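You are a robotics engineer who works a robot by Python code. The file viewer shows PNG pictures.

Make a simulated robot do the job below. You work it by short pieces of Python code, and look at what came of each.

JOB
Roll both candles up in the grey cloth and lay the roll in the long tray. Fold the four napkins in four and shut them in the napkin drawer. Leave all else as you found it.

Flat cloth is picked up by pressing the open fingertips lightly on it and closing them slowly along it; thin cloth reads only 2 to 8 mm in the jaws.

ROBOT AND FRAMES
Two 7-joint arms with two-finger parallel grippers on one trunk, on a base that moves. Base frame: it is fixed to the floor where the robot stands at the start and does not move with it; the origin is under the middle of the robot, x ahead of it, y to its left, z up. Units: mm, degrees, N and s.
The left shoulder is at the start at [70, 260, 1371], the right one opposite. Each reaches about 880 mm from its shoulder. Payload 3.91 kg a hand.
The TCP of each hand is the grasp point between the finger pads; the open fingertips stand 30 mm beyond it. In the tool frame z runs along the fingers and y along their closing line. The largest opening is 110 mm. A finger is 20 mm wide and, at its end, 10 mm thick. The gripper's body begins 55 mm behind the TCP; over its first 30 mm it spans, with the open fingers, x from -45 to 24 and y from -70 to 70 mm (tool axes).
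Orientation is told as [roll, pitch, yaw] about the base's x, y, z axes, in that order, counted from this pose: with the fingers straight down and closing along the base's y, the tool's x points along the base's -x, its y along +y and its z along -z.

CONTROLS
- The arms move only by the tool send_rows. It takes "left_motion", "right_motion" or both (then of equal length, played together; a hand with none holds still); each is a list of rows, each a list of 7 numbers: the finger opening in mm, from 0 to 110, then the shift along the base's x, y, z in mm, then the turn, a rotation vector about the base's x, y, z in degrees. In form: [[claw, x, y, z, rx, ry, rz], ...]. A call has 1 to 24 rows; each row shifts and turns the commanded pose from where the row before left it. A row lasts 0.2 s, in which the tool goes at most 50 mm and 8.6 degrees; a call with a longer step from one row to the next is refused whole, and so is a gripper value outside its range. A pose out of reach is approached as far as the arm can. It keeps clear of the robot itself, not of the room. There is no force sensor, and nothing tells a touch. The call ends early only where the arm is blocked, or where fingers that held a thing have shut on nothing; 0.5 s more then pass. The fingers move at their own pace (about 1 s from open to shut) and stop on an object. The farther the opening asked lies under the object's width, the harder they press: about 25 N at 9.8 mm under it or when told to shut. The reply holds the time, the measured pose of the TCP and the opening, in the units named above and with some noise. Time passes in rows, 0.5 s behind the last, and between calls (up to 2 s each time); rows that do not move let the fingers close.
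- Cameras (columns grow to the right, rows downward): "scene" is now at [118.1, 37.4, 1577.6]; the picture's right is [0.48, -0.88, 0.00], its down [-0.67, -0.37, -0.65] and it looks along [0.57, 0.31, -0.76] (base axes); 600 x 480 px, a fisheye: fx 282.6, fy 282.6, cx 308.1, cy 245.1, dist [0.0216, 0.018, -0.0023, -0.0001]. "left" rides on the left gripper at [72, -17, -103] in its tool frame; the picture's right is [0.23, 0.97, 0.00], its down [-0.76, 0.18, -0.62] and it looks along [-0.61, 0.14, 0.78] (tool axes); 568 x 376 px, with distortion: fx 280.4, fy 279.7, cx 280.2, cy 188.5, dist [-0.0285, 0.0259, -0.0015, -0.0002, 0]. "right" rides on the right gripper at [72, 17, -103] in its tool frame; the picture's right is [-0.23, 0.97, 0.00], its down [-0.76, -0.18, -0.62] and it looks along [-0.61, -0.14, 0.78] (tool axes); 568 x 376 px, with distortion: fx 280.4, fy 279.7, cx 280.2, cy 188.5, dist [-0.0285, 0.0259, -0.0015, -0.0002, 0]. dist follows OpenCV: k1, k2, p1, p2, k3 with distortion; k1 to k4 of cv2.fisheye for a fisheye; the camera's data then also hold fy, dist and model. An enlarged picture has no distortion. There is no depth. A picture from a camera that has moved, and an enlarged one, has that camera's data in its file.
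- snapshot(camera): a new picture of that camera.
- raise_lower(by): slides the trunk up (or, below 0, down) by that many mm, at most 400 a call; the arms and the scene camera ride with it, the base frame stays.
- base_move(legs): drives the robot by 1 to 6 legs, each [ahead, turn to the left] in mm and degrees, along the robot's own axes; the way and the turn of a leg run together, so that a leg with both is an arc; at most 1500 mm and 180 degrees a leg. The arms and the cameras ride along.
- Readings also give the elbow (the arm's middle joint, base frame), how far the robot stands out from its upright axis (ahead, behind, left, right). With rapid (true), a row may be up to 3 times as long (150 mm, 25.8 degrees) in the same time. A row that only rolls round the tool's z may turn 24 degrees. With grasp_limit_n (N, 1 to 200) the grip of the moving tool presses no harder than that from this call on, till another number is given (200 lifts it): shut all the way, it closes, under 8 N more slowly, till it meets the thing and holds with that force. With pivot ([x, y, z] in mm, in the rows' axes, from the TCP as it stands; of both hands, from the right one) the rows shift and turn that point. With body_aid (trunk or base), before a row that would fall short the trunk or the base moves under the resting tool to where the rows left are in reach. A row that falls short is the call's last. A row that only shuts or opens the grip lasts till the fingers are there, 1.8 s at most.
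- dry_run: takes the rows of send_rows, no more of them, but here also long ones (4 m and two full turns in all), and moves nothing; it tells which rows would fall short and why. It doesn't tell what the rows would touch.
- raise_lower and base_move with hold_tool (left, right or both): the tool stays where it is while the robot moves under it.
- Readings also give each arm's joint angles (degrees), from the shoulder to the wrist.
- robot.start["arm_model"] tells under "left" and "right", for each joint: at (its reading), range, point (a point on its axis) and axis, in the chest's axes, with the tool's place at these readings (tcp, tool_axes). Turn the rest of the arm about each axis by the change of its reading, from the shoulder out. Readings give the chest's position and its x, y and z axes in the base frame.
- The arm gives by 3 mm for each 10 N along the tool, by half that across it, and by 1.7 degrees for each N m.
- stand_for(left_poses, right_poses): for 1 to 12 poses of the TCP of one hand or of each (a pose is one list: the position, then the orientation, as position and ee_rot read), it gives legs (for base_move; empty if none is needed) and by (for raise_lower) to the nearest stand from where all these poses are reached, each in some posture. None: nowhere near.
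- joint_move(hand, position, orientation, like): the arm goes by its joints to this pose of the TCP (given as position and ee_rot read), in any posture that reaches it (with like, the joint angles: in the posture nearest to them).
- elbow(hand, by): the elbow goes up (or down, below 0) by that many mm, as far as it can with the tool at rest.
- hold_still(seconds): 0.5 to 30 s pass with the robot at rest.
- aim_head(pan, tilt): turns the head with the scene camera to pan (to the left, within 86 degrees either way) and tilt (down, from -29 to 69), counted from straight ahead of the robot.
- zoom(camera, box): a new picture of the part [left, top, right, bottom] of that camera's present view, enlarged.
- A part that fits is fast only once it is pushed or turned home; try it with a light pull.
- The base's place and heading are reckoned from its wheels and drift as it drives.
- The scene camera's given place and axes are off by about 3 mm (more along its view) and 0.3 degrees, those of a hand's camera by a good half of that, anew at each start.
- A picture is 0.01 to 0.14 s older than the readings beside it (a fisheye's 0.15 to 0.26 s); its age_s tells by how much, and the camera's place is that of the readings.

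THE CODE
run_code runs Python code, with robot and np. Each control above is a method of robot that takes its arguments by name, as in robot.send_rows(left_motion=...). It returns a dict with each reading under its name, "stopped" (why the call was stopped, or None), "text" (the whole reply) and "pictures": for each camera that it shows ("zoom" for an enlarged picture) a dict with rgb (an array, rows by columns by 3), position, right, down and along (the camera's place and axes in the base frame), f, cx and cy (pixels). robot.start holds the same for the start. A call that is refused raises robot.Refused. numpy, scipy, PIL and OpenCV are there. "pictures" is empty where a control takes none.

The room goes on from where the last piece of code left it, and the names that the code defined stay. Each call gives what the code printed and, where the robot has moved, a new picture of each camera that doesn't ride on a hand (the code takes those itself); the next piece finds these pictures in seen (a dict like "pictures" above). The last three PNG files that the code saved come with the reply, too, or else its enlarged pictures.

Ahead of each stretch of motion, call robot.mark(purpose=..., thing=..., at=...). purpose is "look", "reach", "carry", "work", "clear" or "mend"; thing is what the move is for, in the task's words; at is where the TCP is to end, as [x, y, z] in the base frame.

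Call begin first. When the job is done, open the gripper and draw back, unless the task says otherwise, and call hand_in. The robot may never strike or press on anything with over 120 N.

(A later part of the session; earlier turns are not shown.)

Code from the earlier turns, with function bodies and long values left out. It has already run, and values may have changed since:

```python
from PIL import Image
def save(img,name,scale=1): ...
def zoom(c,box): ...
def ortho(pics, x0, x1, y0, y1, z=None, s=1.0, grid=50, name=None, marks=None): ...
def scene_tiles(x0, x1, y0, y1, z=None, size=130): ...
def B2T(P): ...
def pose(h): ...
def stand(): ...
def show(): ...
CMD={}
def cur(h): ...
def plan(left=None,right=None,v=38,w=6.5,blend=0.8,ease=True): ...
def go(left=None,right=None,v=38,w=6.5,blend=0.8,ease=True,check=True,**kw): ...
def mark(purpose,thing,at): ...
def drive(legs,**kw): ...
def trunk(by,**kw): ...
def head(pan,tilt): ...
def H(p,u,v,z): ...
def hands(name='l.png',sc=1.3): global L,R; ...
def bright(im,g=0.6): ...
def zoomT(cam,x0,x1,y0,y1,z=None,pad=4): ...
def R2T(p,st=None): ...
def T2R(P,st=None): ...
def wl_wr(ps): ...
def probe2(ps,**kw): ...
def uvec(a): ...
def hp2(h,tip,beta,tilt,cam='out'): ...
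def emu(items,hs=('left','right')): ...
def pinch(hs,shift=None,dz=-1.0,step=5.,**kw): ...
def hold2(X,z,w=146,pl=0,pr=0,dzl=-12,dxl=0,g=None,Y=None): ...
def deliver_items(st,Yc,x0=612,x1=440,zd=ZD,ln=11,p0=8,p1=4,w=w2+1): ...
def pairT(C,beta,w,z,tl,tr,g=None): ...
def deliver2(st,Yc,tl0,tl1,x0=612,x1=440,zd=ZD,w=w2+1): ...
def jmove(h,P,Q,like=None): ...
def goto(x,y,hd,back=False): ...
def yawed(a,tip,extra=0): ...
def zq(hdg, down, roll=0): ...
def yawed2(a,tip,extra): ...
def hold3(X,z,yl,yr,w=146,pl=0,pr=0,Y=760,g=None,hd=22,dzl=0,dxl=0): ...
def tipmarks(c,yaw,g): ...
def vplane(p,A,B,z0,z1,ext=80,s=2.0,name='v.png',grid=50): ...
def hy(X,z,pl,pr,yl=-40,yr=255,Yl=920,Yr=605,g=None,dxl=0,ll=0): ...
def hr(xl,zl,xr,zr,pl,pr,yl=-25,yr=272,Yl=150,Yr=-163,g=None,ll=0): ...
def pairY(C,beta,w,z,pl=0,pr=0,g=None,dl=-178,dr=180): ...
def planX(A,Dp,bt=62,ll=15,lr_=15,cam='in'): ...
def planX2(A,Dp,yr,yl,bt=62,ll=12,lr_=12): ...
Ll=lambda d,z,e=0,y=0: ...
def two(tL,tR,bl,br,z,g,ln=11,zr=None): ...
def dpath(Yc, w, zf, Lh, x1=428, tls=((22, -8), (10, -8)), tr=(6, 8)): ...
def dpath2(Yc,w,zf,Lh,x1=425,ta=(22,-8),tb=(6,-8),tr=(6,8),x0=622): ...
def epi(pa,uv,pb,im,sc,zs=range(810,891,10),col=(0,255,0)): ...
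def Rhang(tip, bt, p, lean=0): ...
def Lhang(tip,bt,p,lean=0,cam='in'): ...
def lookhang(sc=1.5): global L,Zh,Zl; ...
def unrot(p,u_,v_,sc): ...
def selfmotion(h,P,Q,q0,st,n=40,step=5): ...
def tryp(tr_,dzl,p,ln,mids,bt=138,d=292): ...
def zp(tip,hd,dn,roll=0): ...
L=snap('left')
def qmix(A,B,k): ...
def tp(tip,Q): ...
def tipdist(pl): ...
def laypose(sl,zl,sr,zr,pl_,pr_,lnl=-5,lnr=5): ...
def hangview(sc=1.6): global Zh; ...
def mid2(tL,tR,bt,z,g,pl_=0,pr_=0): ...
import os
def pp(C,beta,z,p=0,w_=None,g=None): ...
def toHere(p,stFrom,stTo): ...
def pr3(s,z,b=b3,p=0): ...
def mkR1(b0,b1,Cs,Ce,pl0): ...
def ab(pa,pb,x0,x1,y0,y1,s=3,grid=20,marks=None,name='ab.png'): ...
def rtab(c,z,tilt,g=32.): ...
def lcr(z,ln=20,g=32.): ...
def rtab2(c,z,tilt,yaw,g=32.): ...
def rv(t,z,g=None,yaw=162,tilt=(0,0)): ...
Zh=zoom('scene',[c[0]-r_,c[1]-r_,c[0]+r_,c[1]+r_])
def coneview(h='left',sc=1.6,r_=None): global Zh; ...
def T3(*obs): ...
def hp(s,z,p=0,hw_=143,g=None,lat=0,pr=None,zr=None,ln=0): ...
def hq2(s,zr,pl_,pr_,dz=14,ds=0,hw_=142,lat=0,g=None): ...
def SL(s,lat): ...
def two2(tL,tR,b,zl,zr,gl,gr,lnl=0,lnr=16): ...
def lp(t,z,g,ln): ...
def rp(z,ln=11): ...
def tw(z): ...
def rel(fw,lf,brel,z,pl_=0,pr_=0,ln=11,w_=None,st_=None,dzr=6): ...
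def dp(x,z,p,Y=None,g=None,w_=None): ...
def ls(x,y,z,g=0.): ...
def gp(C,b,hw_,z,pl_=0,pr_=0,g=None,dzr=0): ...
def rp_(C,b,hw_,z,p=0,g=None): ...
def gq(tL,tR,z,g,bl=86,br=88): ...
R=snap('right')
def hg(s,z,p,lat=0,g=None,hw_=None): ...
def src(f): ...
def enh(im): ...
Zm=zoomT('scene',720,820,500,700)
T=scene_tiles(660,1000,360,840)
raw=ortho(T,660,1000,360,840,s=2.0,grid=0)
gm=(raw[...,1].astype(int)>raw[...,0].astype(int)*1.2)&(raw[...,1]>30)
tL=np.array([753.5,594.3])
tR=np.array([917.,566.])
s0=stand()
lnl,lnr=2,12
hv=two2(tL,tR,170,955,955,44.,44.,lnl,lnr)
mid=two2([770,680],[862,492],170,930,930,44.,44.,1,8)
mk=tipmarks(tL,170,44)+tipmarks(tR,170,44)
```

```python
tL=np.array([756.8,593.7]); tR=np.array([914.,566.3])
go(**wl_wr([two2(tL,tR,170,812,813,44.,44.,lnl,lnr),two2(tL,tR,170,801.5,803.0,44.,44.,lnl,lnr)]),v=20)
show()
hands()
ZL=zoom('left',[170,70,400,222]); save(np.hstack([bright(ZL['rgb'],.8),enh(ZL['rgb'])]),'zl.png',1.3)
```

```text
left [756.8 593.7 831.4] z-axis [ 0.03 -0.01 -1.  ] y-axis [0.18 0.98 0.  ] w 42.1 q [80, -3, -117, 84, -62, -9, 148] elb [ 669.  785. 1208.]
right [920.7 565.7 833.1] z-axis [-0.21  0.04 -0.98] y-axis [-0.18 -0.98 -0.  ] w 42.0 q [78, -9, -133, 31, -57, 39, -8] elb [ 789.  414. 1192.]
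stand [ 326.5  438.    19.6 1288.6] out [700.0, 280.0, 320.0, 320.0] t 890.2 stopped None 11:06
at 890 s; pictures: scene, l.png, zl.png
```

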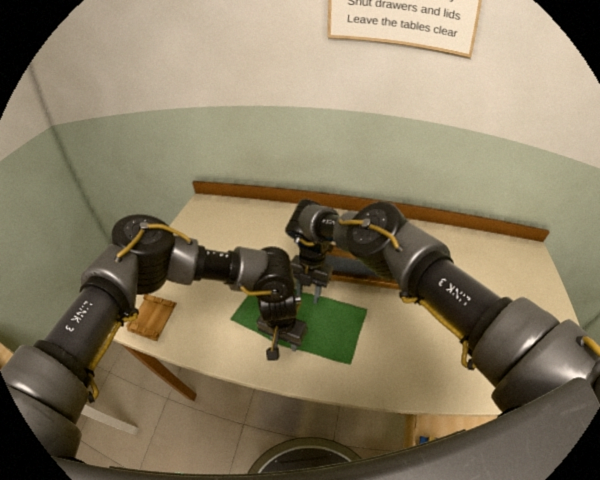

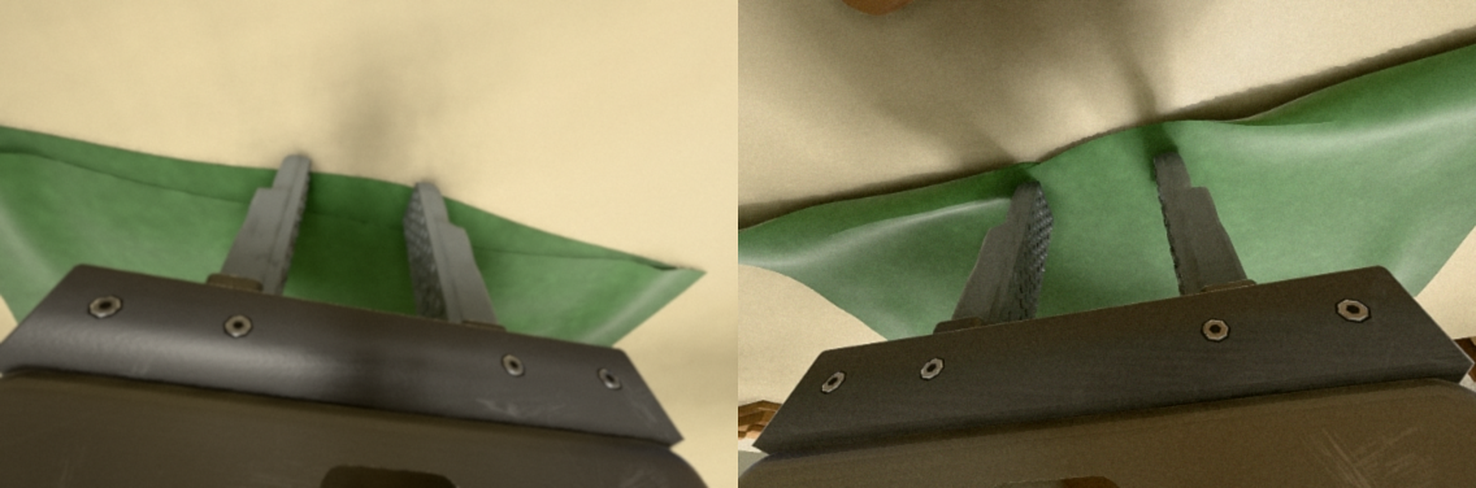

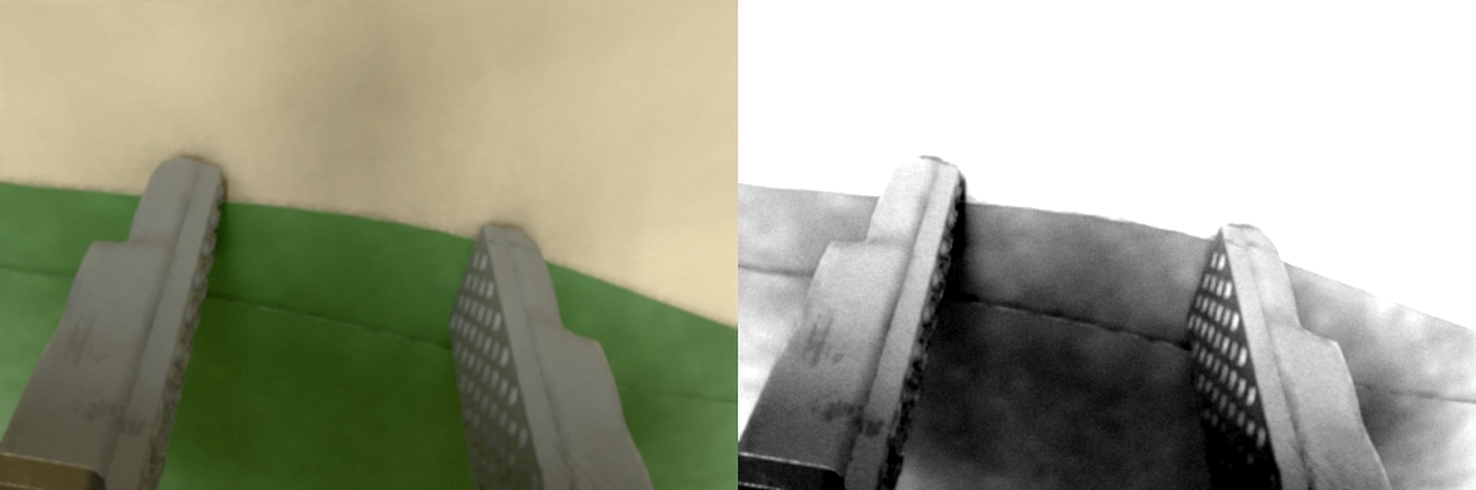

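```python
mark('work','fold the green napkin in four',cur('left')[0])
ok=pinch(['left','right'],dz=-1.3,step=3.5)
print(ok); show()
hands()
ZL=zoom('left',[170,70,400,222]); ZR=zoom('right',[170,50,400,202]); save(np.hstack([bright(ZL['rgb'],.7),bright(ZR['rgb'],.7)]),'zl.png',1.3)
```

```text
{'left': (2.4, [0.5, -0.8, 1.1]), 'right': (2.2, [0.3, 0.4, 2.0])}
True
left [756.3 593.1 831.3] z-axis [ 0.03 -0.   -1.  ] y-axis [0.18 0.98 0.  ] w 2.4 q [80, -3, -117, 84, -62, -9, 148] elb [ 669.  785. 1207.]
right [920.5 565.6 833. ] z-axis [-0.21  0.04 -0.98] y-axis [-0.17 -0.98 -0.01] w 2.2 q [78, -9, -132, 32, -57, 38, -8] elb [ 790.  412. 1192.]
stand [ 325.9  438.    19.6 1288.6] out [700.0, 280.0, 320.0, 320.0] t 905.6 stopped None 11:07
at 906 s; pictures: scene, l.png, zl.png
```

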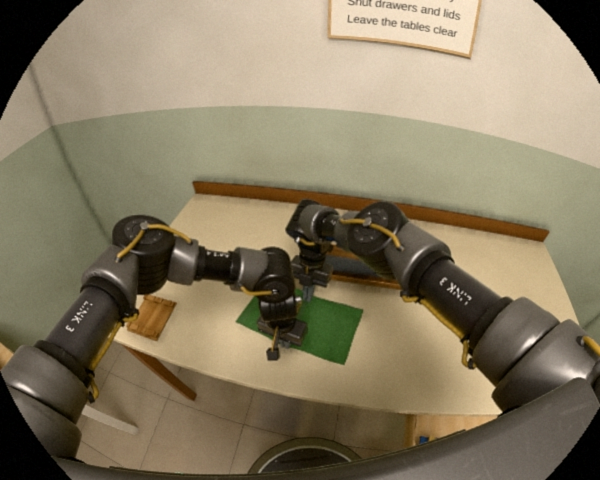

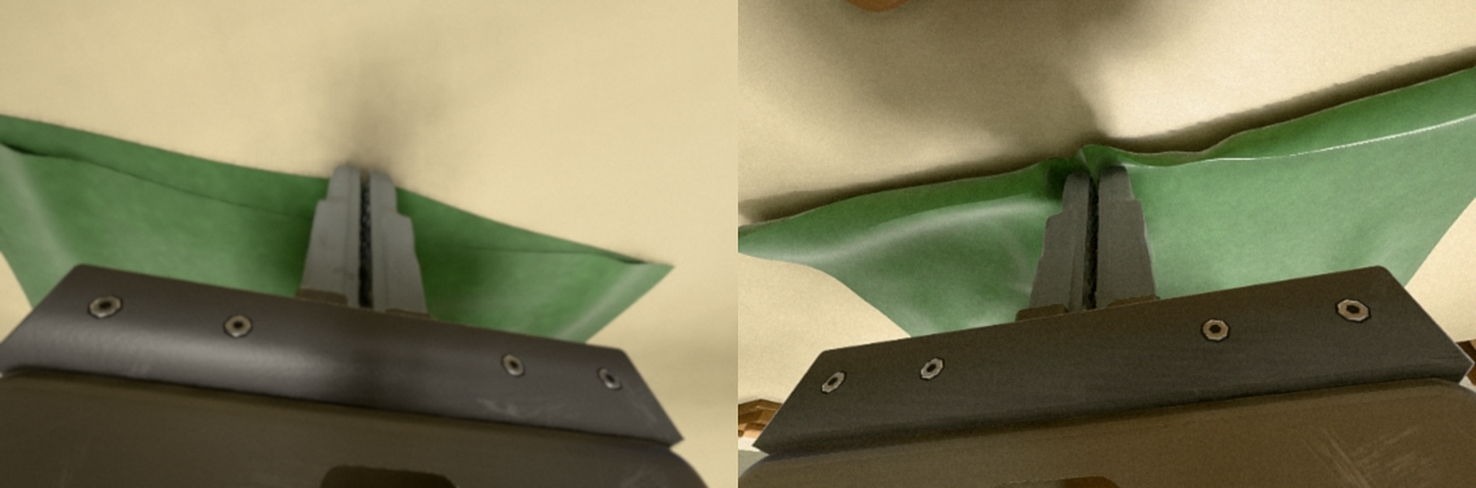

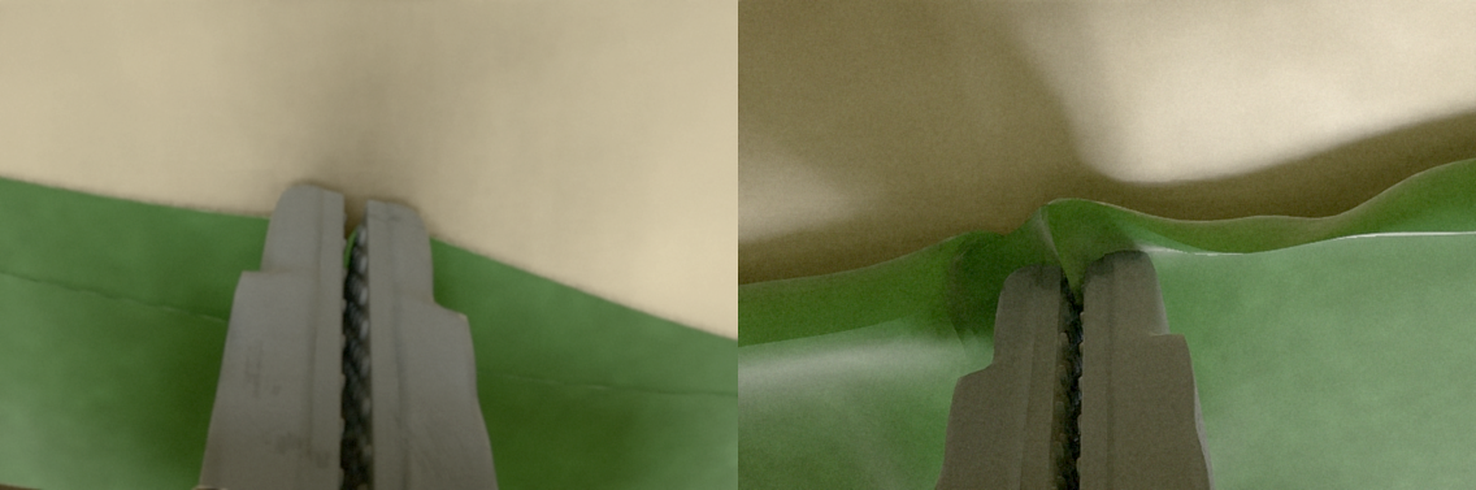

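```python
C2=(tL+tR)/2; w=np.linalg.norm(tL-tR)/2; print(C2,w)
u2=uvec(170)
def h2(z,w_=None,C=None,lnl_=None,lnr_=None,g=None):
    w_=w if w_ is None else w_; C=C2 if C is None else np.array(C,float)
    return two2(C+w_*u2,C-w_*u2,170,z,z+1.5,g,g,lnl if lnl_ is None else lnl_,lnr if lnr_ is None else lnr_)
go(**wl_wr([h2(829,w-1)]),v=10)
show(); hands()
T=scene_tiles(700,980,380,800)
ortho(T,700,980,380,800,s=2.0,name='o.png',grid=20)
```

```text
[835.4 580. ] 79.7850236573256
left [757.7 593.5 858.1] z-axis [ 0.03 -0.01 -1.  ] y-axis [0.18 0.98 0.  ] w 2.3 q [83, -2, -116, 88, -63, -8, 151] elb [ 672.  789. 1229.]
right [919.2 564.4 859.2] z-axis [-0.21  0.04 -0.98] y-axis [-0.18 -0.98 -0.  ] w 2.0 q [82, -6, -127, 39, -61, 33, -8] elb [ 806.  397. 1217.]
stand [ 327.   438.3   19.6 1287.8] out [700.0, 280.0, 320.0, 320.0] t 906.9 stopped None 11:08
at 907 s; pictures: scene, l.png, o.png
```

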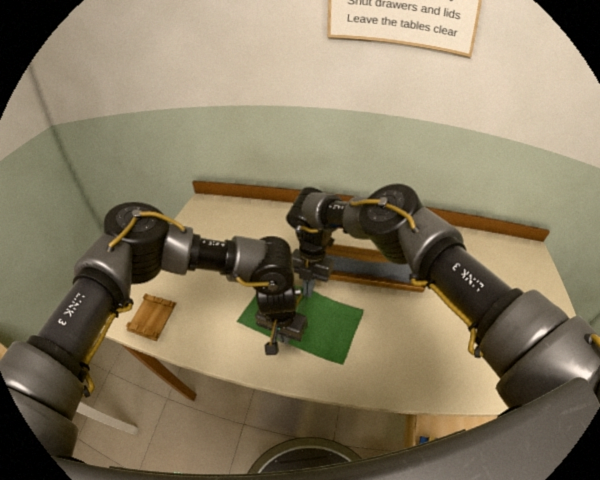

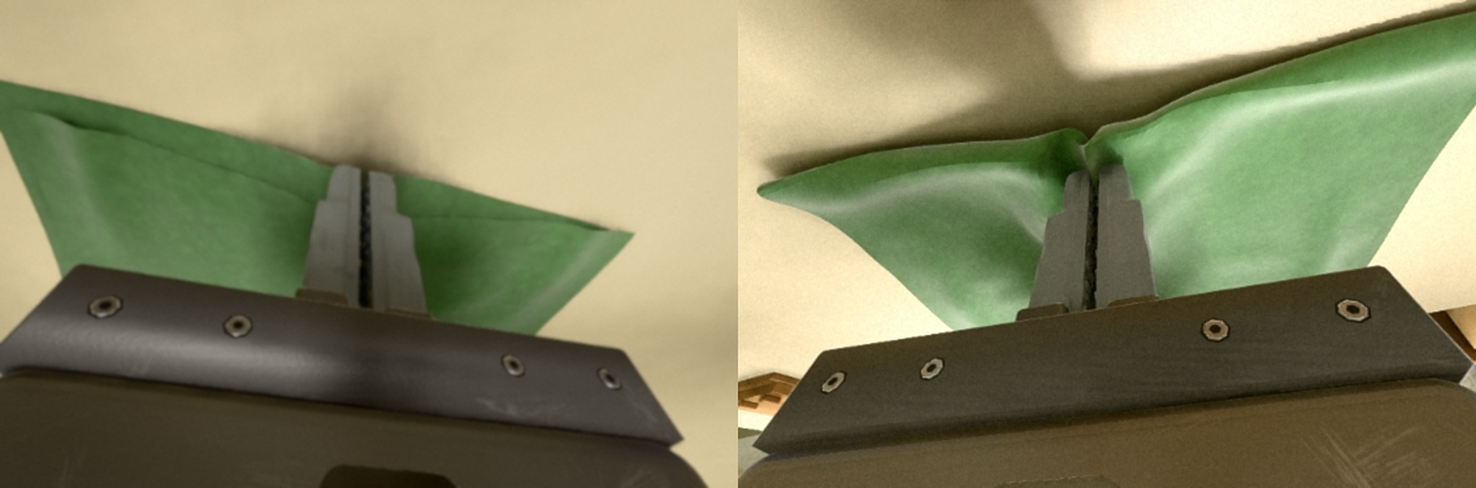

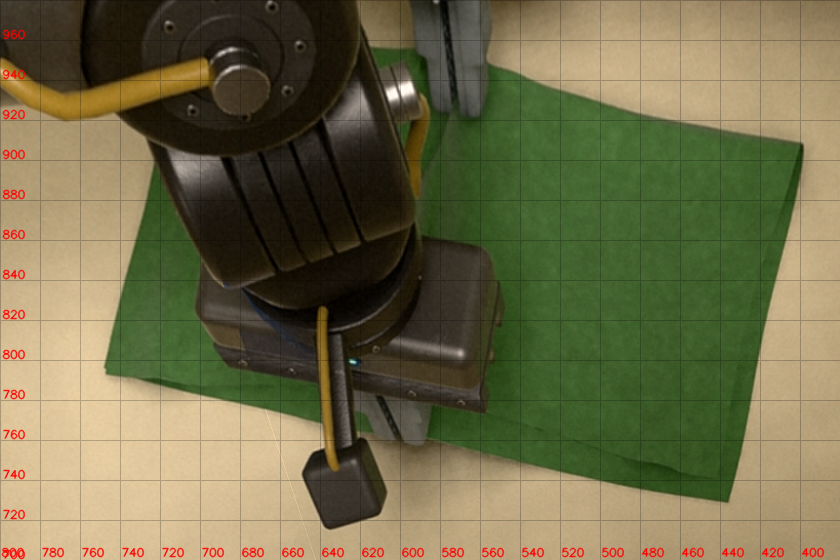

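```python
s0=stand(); stD=(235,415,-39,s0[3])
w=78.5
tgt=toHere(pairT([596,97],90,w,1018,(18,-8),(6,8)),stD,s0)
for h in tgt: print(h,tgt[h][0].round(),tgt[h][1][:,2].round(2))
ps=[h2(880,w),h2(940,w),h2(985,w,lnl_=4),tgt]
print(probe2(ps)); print(tipdist(plan(**wl_wr(ps),v=22)))
```

```text
left [ 711.  616. 1046.] [ 0.28  0.19 -0.94]
right [ 855.  535. 1048.] [-0.06  0.16 -0.98]
OK
[157, 157, 157, 157, 157, 157, 157, 156, 155, 154, 155, 156, 157]
at 907 s; pictures: scene
```

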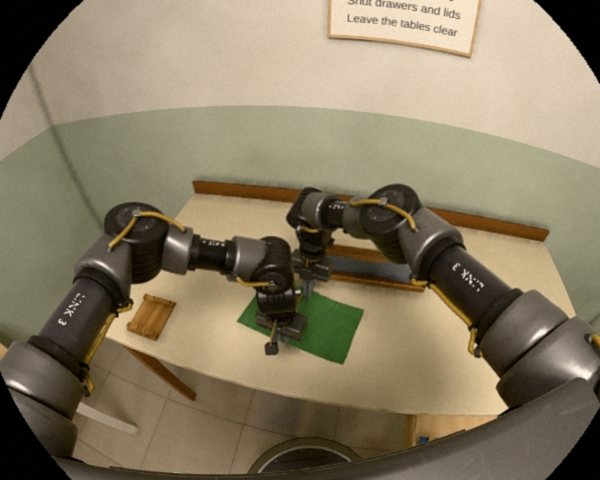

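```python
mark('work','fold the green napkin in four',tgt['left'][0])
go(**wl_wr(ps),v=22,w=5)
show(); hands(); hangview()
```

```text
left [ 712.   615.8 1045.4] z-axis [ 0.28  0.19 -0.94] y-axis [0.5  0.81 0.31] w 2.3 q [114, -6, -114, 123, -70, -6, 163] elb [ 656.  758. 1428.]
right [ 855.8  534.7 1047.2] z-axis [-0.07  0.16 -0.98] y-axis [-0.52 -0.85 -0.1 ] w 1.9 q [100, 18, -103, 96, -69, 11, 40] elb [ 852.  258. 1348.]
stand [ 327.2  437.9   19.6 1289.1] out [590.0, 280.0, 320.0, 410.0] t 910.2 stopped None 11:09
at 911 s; pictures: scene, l.png, zs.png, v.png
```

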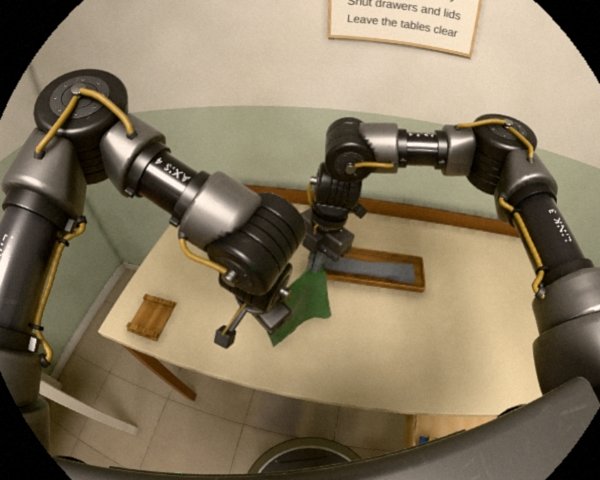

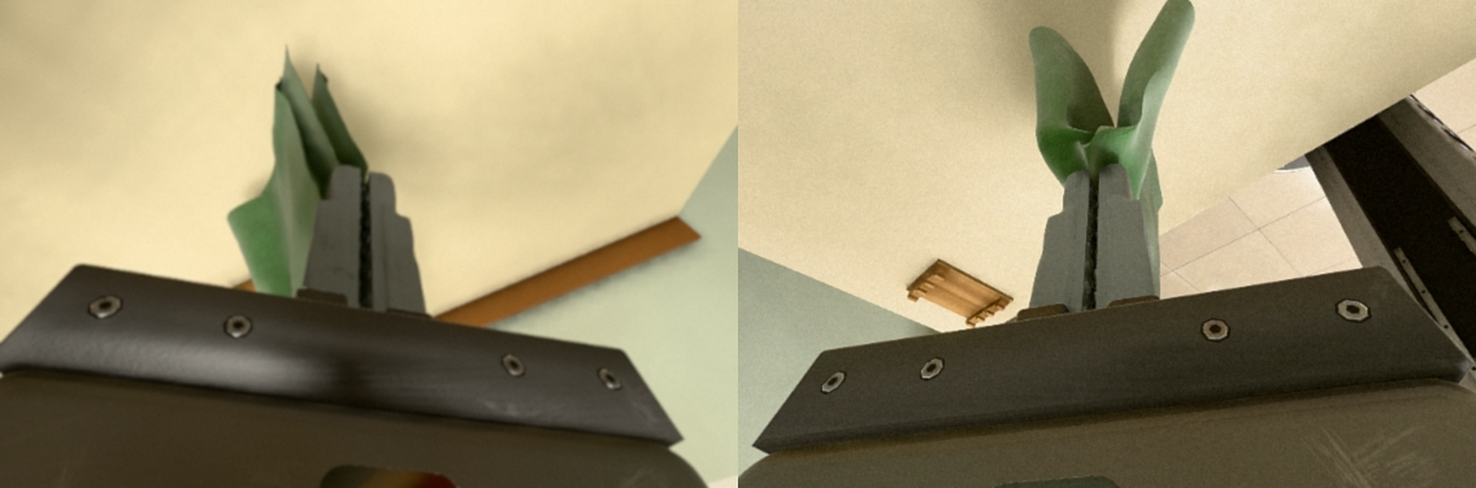

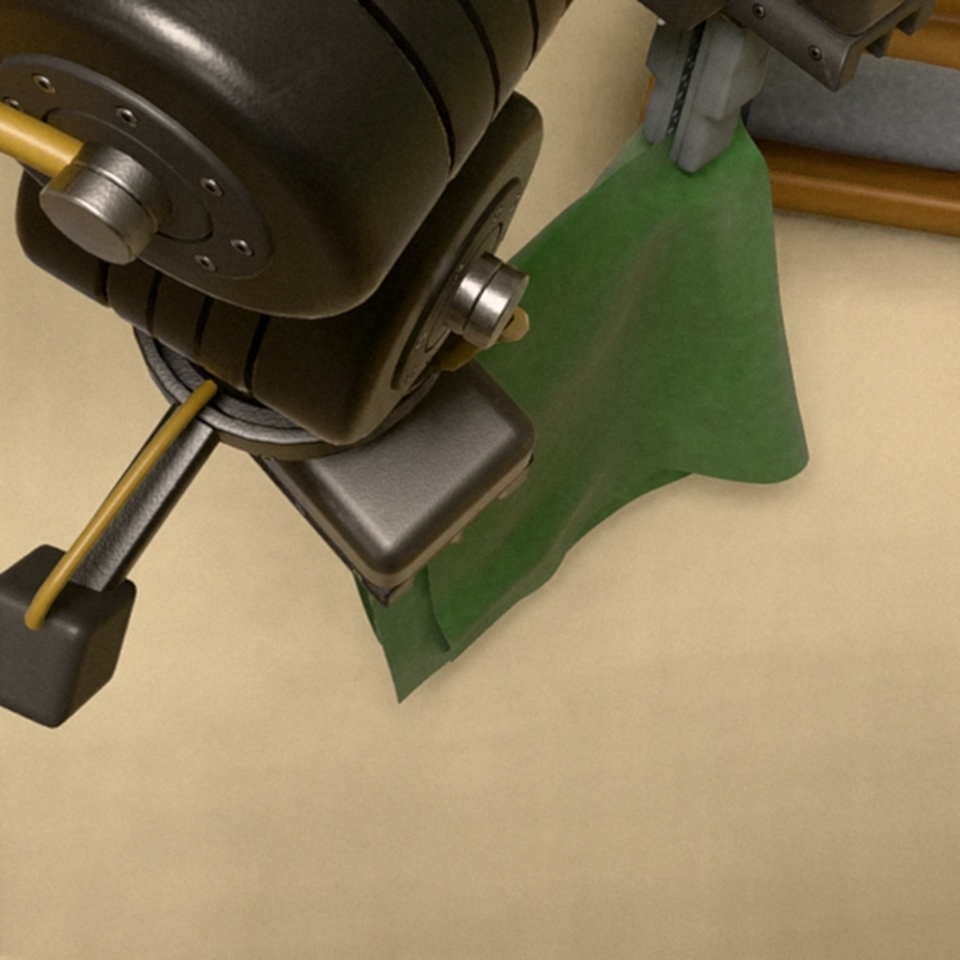

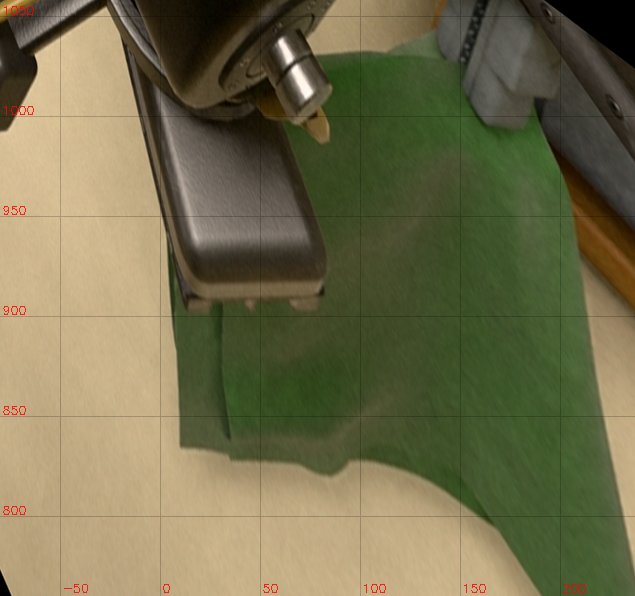

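```python
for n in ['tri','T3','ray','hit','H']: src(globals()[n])
ZR=zoom('right',[200,0,400,150]); ZL=zoom('left',[150,10,350,190])
save(np.hstack([ZL['rgb'],ZR['rgb']]),'z2.png',1.3)
print(ZL['rgb'].shape,ZR['rgb'].shape,Zh['rgb'].shape)
tl=pose('left')[0]+30*pose('left')[1][:,2]; tr=pose('right')[0]+30*pose('right')[1][:,2]; print(tl,tr)
```

```text
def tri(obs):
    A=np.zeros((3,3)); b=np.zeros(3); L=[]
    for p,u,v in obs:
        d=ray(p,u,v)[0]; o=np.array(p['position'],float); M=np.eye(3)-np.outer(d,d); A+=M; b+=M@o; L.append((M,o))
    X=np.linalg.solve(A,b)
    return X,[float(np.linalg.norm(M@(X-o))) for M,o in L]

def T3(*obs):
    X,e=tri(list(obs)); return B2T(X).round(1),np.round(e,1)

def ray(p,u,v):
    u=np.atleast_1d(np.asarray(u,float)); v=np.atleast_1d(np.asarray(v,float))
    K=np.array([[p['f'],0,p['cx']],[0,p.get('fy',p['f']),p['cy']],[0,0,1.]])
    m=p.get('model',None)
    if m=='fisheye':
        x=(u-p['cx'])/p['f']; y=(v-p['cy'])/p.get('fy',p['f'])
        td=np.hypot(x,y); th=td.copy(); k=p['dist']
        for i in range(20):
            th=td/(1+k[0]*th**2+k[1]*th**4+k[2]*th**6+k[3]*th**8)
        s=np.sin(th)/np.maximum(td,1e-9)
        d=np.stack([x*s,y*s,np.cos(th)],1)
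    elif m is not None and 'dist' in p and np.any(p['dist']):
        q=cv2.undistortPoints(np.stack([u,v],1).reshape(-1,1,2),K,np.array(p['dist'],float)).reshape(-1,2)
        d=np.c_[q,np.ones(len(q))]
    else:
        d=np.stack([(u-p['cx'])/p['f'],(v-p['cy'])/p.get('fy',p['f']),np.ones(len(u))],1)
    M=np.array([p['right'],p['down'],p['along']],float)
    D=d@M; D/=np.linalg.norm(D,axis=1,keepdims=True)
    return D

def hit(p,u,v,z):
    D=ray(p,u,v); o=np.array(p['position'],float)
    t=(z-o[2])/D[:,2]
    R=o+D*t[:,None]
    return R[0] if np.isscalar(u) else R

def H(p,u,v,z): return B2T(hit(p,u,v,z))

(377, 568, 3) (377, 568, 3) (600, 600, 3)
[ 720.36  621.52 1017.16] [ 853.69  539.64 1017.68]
at 911 s; pictures: z2.png
```

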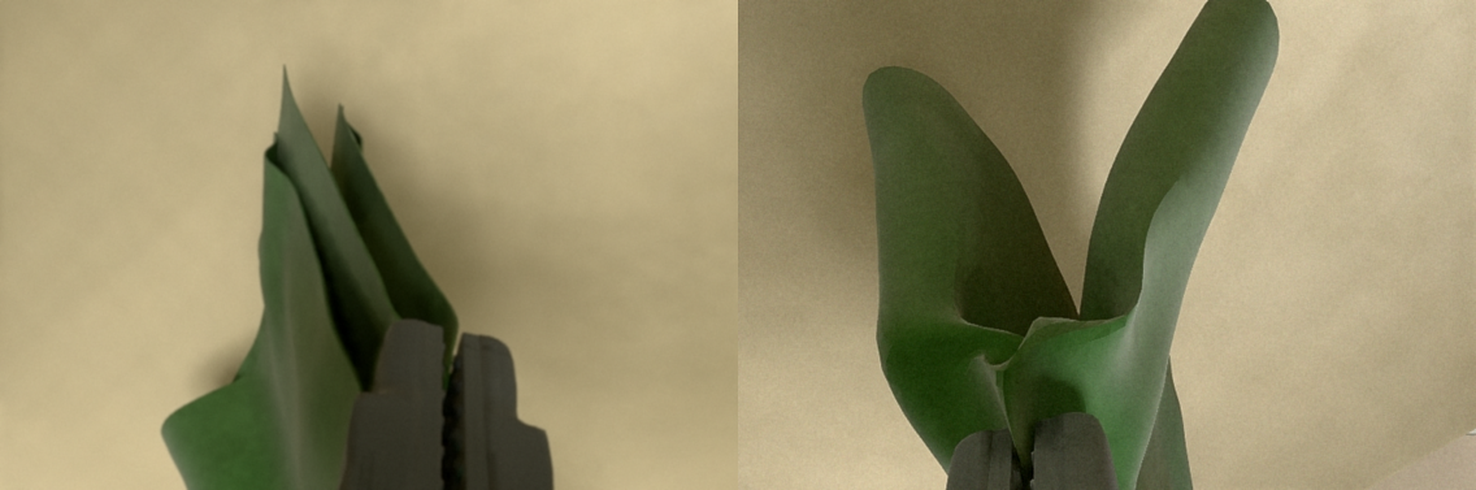

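```python
def inD(P): return R2T(T2R(P,stand()),stD).round()
k=1.3
nt=T3((ZR,(1252-738.4)/k,0/k),(Zh,797/1.6,476/1.6),(ZL,163/k,425/k)); print('near crease tip',nt,inD(nt[0]))
c1=T3((ZL,284/k,66/k),(Zh,399/1.6,702/1.6)); print('near inner corner',c1,inD(c1[0]))
c2=T3((ZL,275/k,134/k),(Zh,452/1.6,660/1.6)); print('near outer corner',c2,inD(c2[0]))
print('far crease tip',inD(H(ZR,(885-738.4)/k,68/k,nt[0][2])))
print('far corner',inD(H(ZL,340/k,105/k,c1[0][2])))
print('hands',inD(tl),inD(tr))
```

```text
near crease tip (array([837.9, 488.2, 852.4]), array([3. , 2.4, 3.8])) [544.   5. 852.]
near inner corner (array([715.6, 609.5, 867. ]), array([0.6, 0.6])) [584. 173. 867.]
near outer corner (array([734.6, 596.4, 864.4]), array([0.6, 0.6])) [582. 150. 864.]
far crease tip [649.  -1. 852.]
far corner [603. 162. 867.]
hands [ 596.  175. 1017.] [ 596.   19. 1018.]
at 911 s; pictures: none, as the robot has not moved
```

```python
mark('carry','green napkin',[596,175,1045])
drive([[-99,-11.7],[0,-45.4]])
for h in CMD: CMD[h][2]=0.
head(-10,56)
show(); hands()
T=scene_tiles(300,680,-300,280,z=690)
ortho(T,300,680,-300,280,z=690,s=1.8,name='o.png',grid=20)
```

```text
left [ 591.4  189.8 1045.1] z-axis [ 0.31 -0.13 -0.94] y-axis [0.95 0.03 0.31] w 2.3 q [114, -6, -114, 123, -70, -6, 163] elb [ 679.  315. 1427.]
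right [ 602.1   24.8 1046.6] z-axis [ 0.1   0.15 -0.98] y-axis [-0.99 -0.03 -0.11] w 1.9 q [100, 18, -103, 96, -69, 11, 40] elb [ 369. -124. 1347.]
stand [ 231.4  414.7  -37.2 1289.1] out [590.0, 280.0, 320.0, 410.0] t 916.0 stopped None 11:10
at 917 s; pictures: scene, l.png, o.png
```

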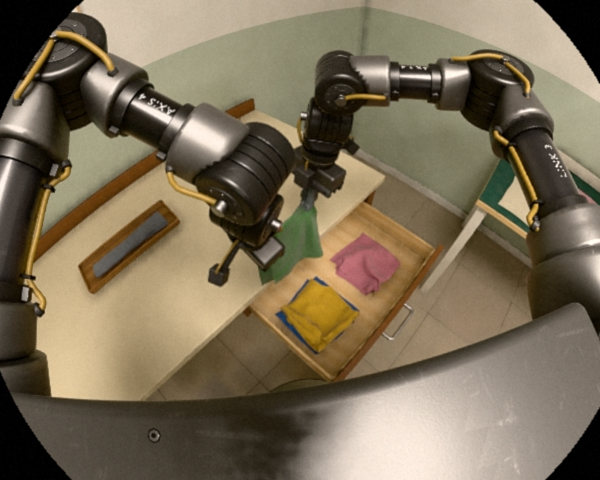

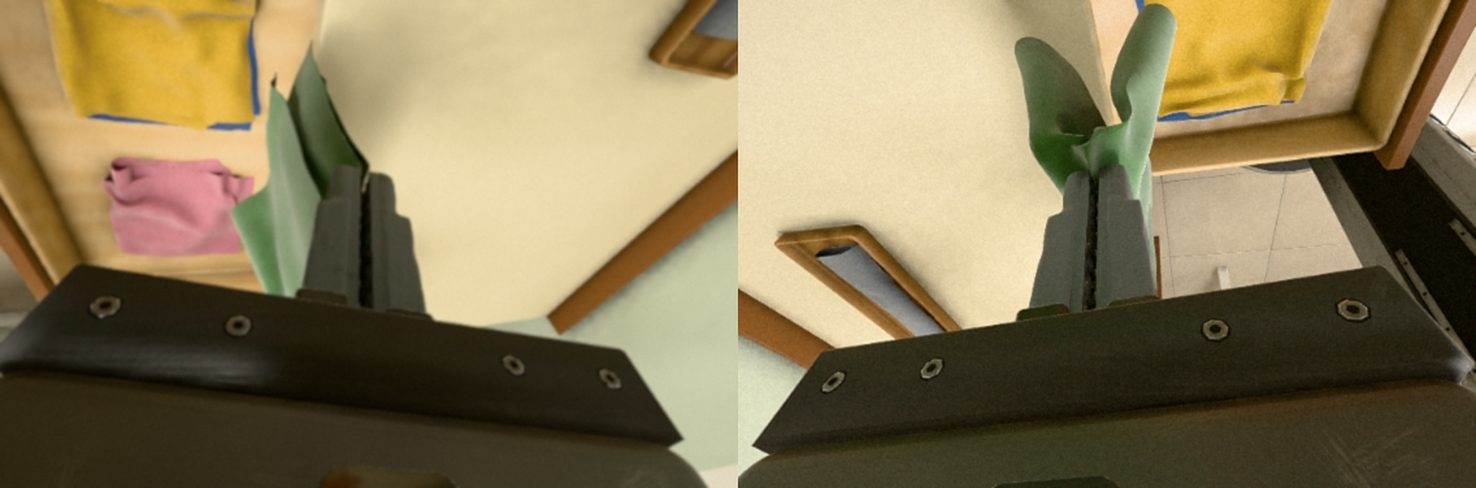

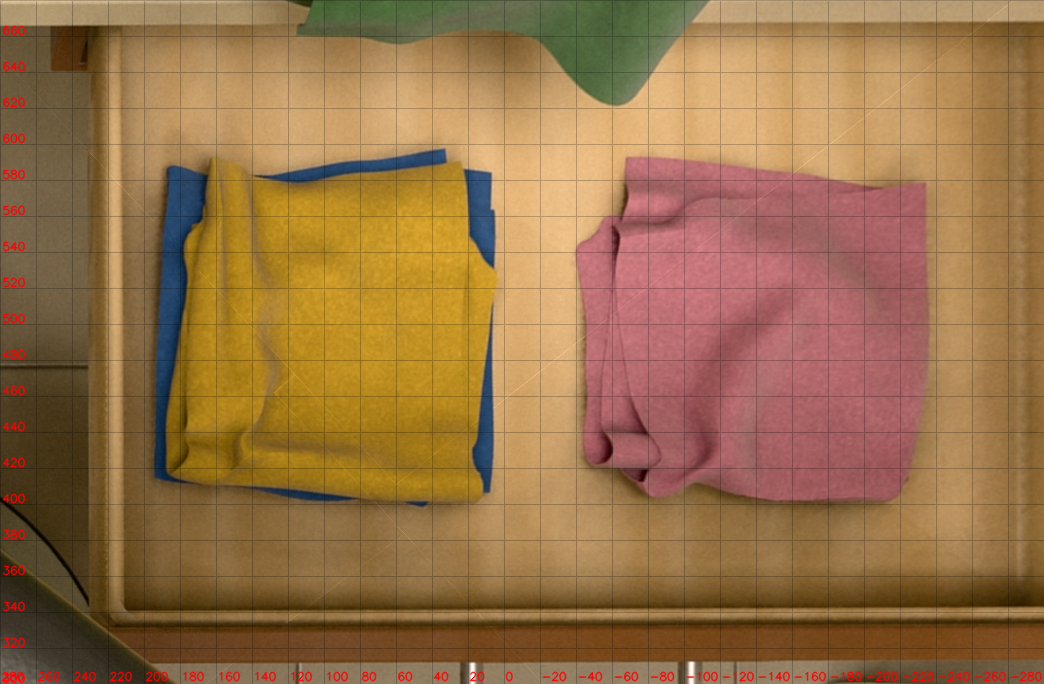

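```python
S=T[0]; print('cam',B2T(S['position']).round())
raw=ortho(T,560,700,150,400,z=802,s=2,grid=20,name='a.png')
raw=ortho(T,290,430,20,270,z=750,s=2,grid=20,name='b.png')
save(np.hstack([np.array(Image.open('a.png')),np.array(Image.open('b.png'))]),'ab.png',1.3); os.remove('a.png'); os.remove('b.png')
ims=[]
for p in (T,L,R):
    ortho(p,380,620,-20,220,z=690,s=2,grid=20,name='a.png'); ims.append(np.array(Image.open('a.png')))
os.remove('a.png'); save(np.hstack(ims),'st.png')
print('L',B2T(L['position']).round(),'R',B2T(R['position']).round())
```

```text
cam [ 319.  332. 1488.]
L [ 544.  274. 1128.] R [ 577.  -63. 1136.]
at 917 s; pictures: ab.png, st.png
```

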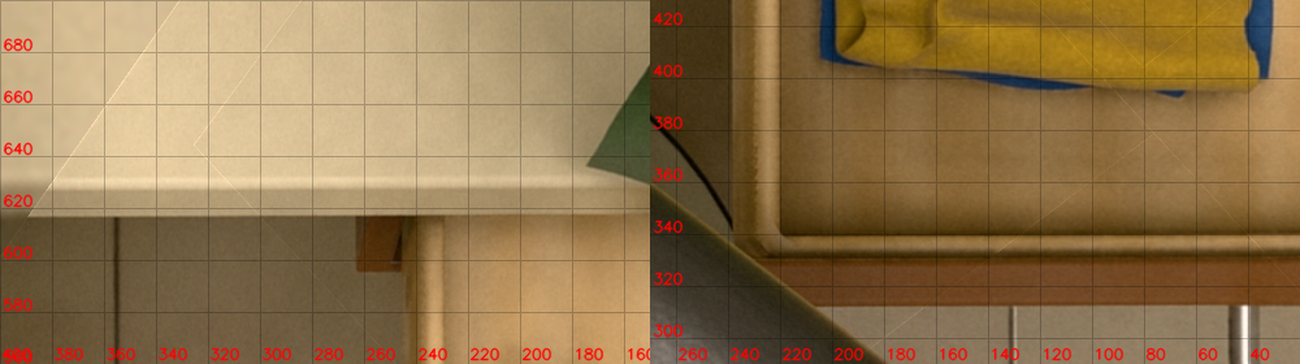

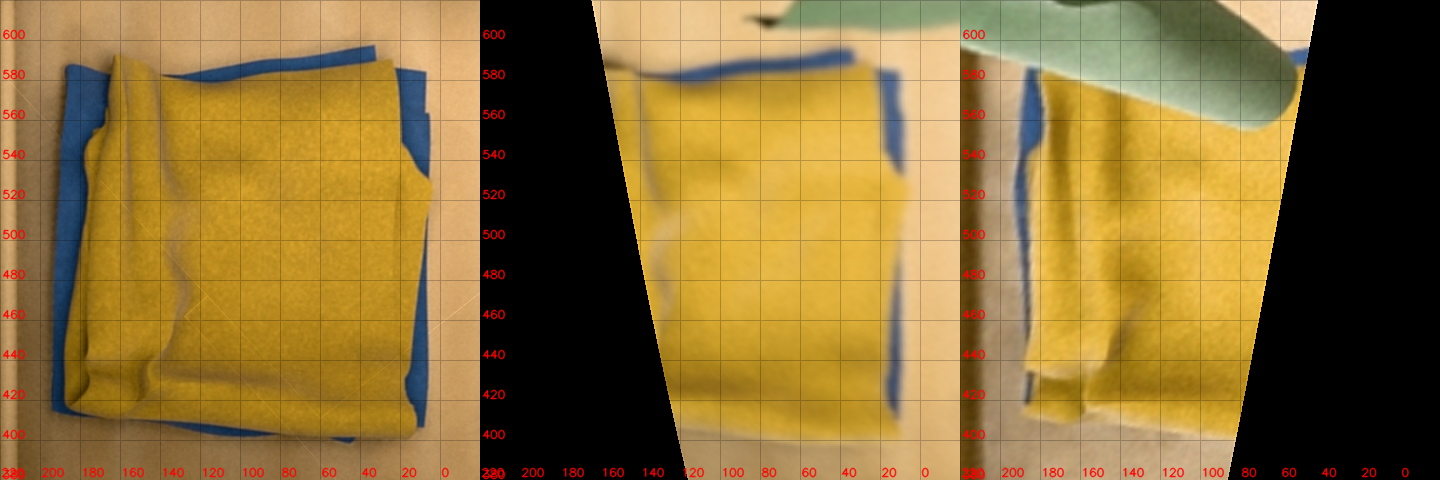

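```python
def dq(x,zl,zr,k,Yc=102,d=156.,g=None,ta=(18,-8),tb=(6,-8),tr=(6,8)):
    hw_=np.sqrt(d*d-(zl-zr)**2)/2; ta=np.array(ta,float); tb=np.array(tb,float)
    return {'left':hp2('left',[x,Yc+hw_,zl],90,ta+(tb-ta)*k)+(g,),'right':hp2('right',[x,Yc-hw_,zr],90,np.array(tr,float))+(g,)}
s0=stand(); p0=dq(567,1010,1010,0)
print(probe2([p0]))
DP=[(585,878,878,0),(598,853,851,0),(575,848,854,.05),(546,840,855,.15),(510,825,849,.3),(470,795,825,.5),(430,760,780,.75),(404,728,738,.95),(394,712,714,1),(392,704,703,1)]
for dzz in (-100,-110,-120):
    s1=(s0[0],s0[1],s0[2],s0[3]+dzz)
    print(dzz,emu([(s0,p0),(s1,dq(567,1010+dzz,1010+dzz,0))]+[(s1,dq(*a)) for a in DP]+[(s1,dq(392,800,800,1)),(s1,dq(400,880,880,1))])[:400])
```

```text
OK
-100 left hand would fall short: row 13, 14 (row 13: joint 2, 5, 7 at its end (1 is at the shoulder); short by 49.0 mm and 1.0 degrees; the last pose is in reach with the trunk moved by -350.0 mm
-110 left hand would fall short: row 13, 14 (row 13: joint 2, 5, 7 at its end (1 is at the shoulder); short by 61.0 mm and 1.0 degrees; the last pose is in reach with the trunk moved by -350.0 mm
-120 left hand would fall short: row 13, 14 (row 13: joint 2, 5, 7 at its end (1 is at the shoulder); short by 73.0 mm and 0.0 degrees; the last pose is in reach with the trunk moved by -350.0 mm
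at 918 s; pictures: scene
```

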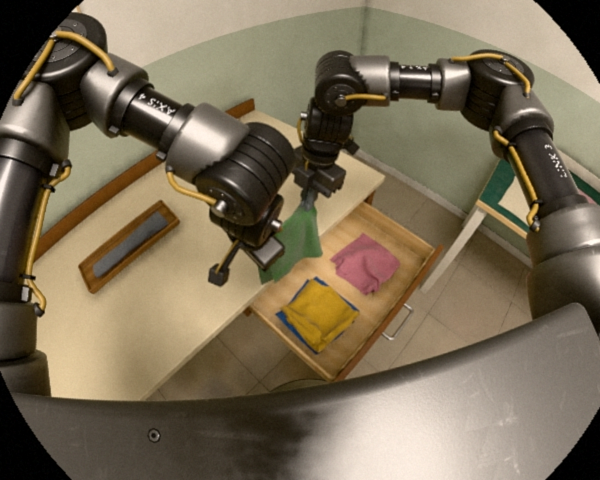

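```python
mark('carry','green napkin',dq(392,704,703,1)['left'][0])
go(**wl_wr([p0]),v=18)
trunk(-105)
for h in CMD: CMD[h][2]=0.
P1=[dq(*a) for a in DP[:5]]; print(probe2(P1+[dq(*a) for a in DP[5:]]))
print(tipdist(plan(**wl_wr(P1),v=18)))
go(**wl_wr(P1),v=18)
show(); hands()
ZL=zoom('left',[60,0,400,225]); ZR=zoom('right',[130,0,470,225]); save(np.hstack([ZL['rgb'],ZR['rgb']]),'z2.png',1.3)
```

```text
OK
[156, 156, 156, 156, 156, 156, 156, 156, 156, 156]
left [502.7 183.1 852.8] z-axis [ 0.25 -0.13 -0.96] y-axis [0.97 0.   0.25] w 2.3 q [102, -20, -118, 118, -70, -14, 172] elb [ 625.  250. 1241.]
right [507.1  20.5 877.9] z-axis [ 0.1   0.13 -0.99] y-axis [-0.99  0.   -0.1 ] w 1.9 q [94, 29, -105, 115, -67, -2, 48] elb [ 311. -168. 1198.]
stand [ 231.5  414.6  -37.2 1183.6] out [520.0, 280.0, 330.0, 480.0] t 924.0 stopped None 11:12
at 924 s; pictures: scene, l.png, z2.png
```

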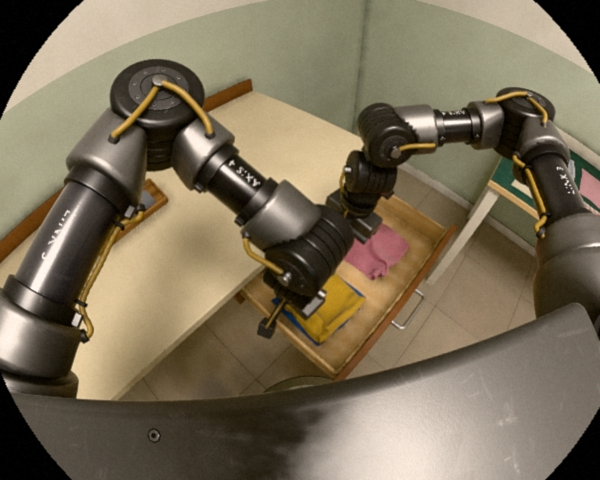

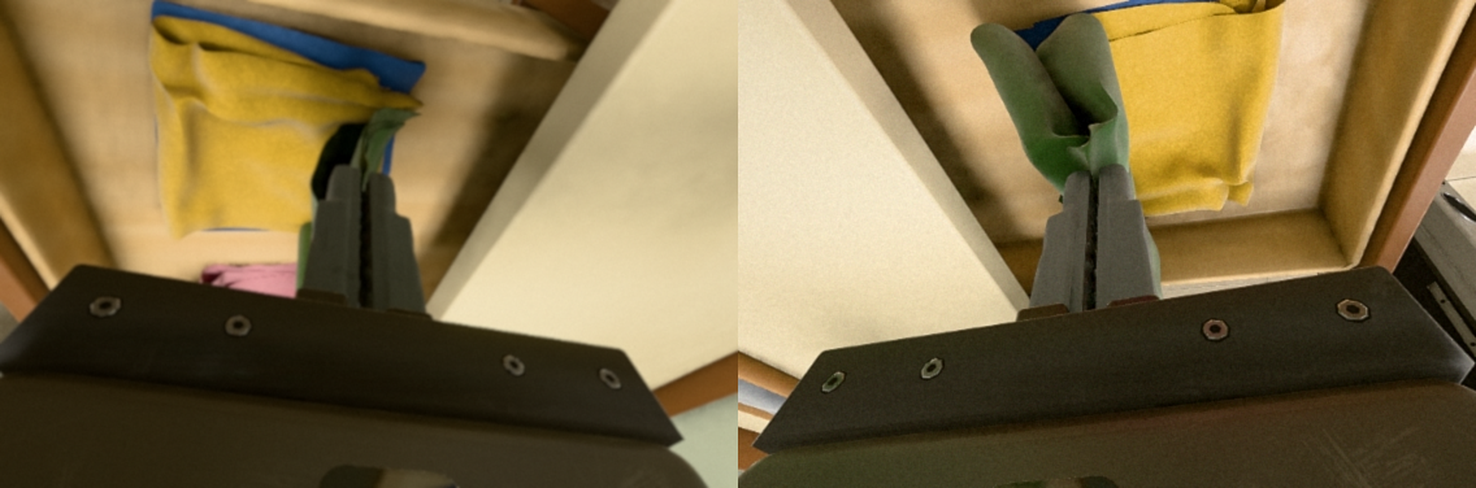

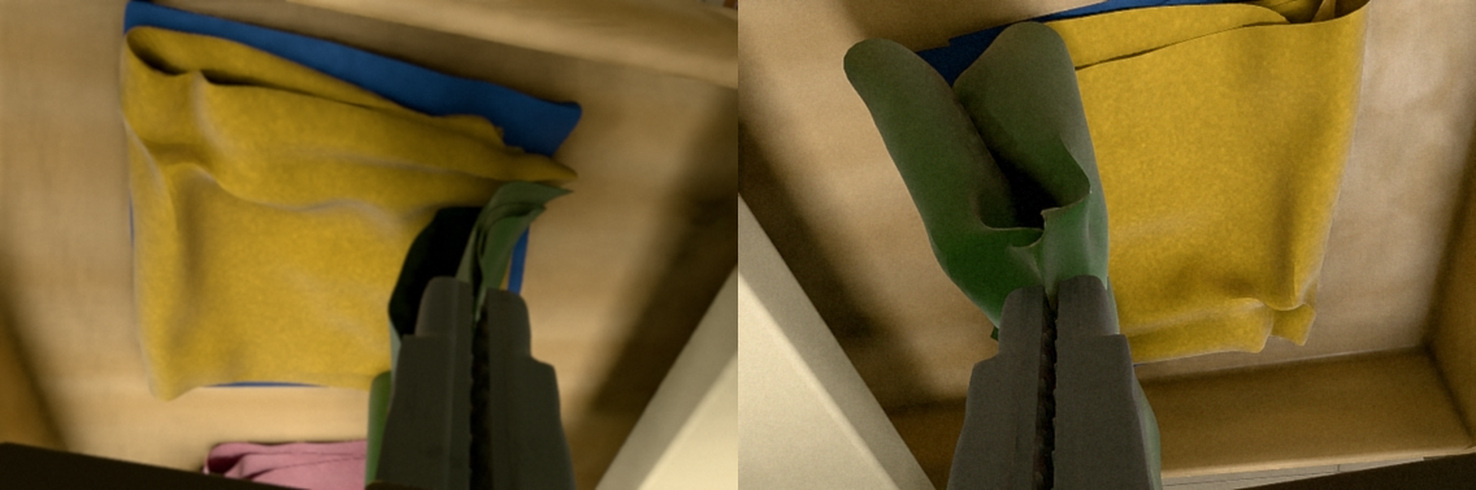

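```python
P2=[dq(*a) for a in DP[5:]]; print(probe2(P2)); print(tipdist(plan(**wl_wr(P2),v=18)))
go(**wl_wr(P2),v=18)
show(); hands()
ZL=zoom('left',[170,30,568,290]); ZR=zoom('right',[0,30,398,290]); save(np.hstack([ZL['rgb'],ZR['rgb']]),'z2.png',1.3)
```

```text
OK
[156, 156, 156, 156, 156, 156, 156, 156, 156, 156, 156, 156]
left [388.7 183.4 732.8] z-axis [ 0.11 -0.14 -0.98] y-axis [0.99 0.   0.11] w 2.3 q [69, -23, -115, 101, -82, -32, 165] elb [ 585.  253. 1049.]
right [388.4  19.3 732.2] z-axis [ 0.1   0.14 -0.99] y-axis [-0.99  0.   -0.1 ] w 1.9 q [74, 40, -114, 120, -55, -24, 34] elb [ 227. -188. 1087.]
stand [ 231.2  414.6  -37.2 1184.1] out [460.0, 280.0, 340.0, 560.0] t 927.1 stopped None 11:13
at 927 s; pictures: scene, l.png, z2.png
```

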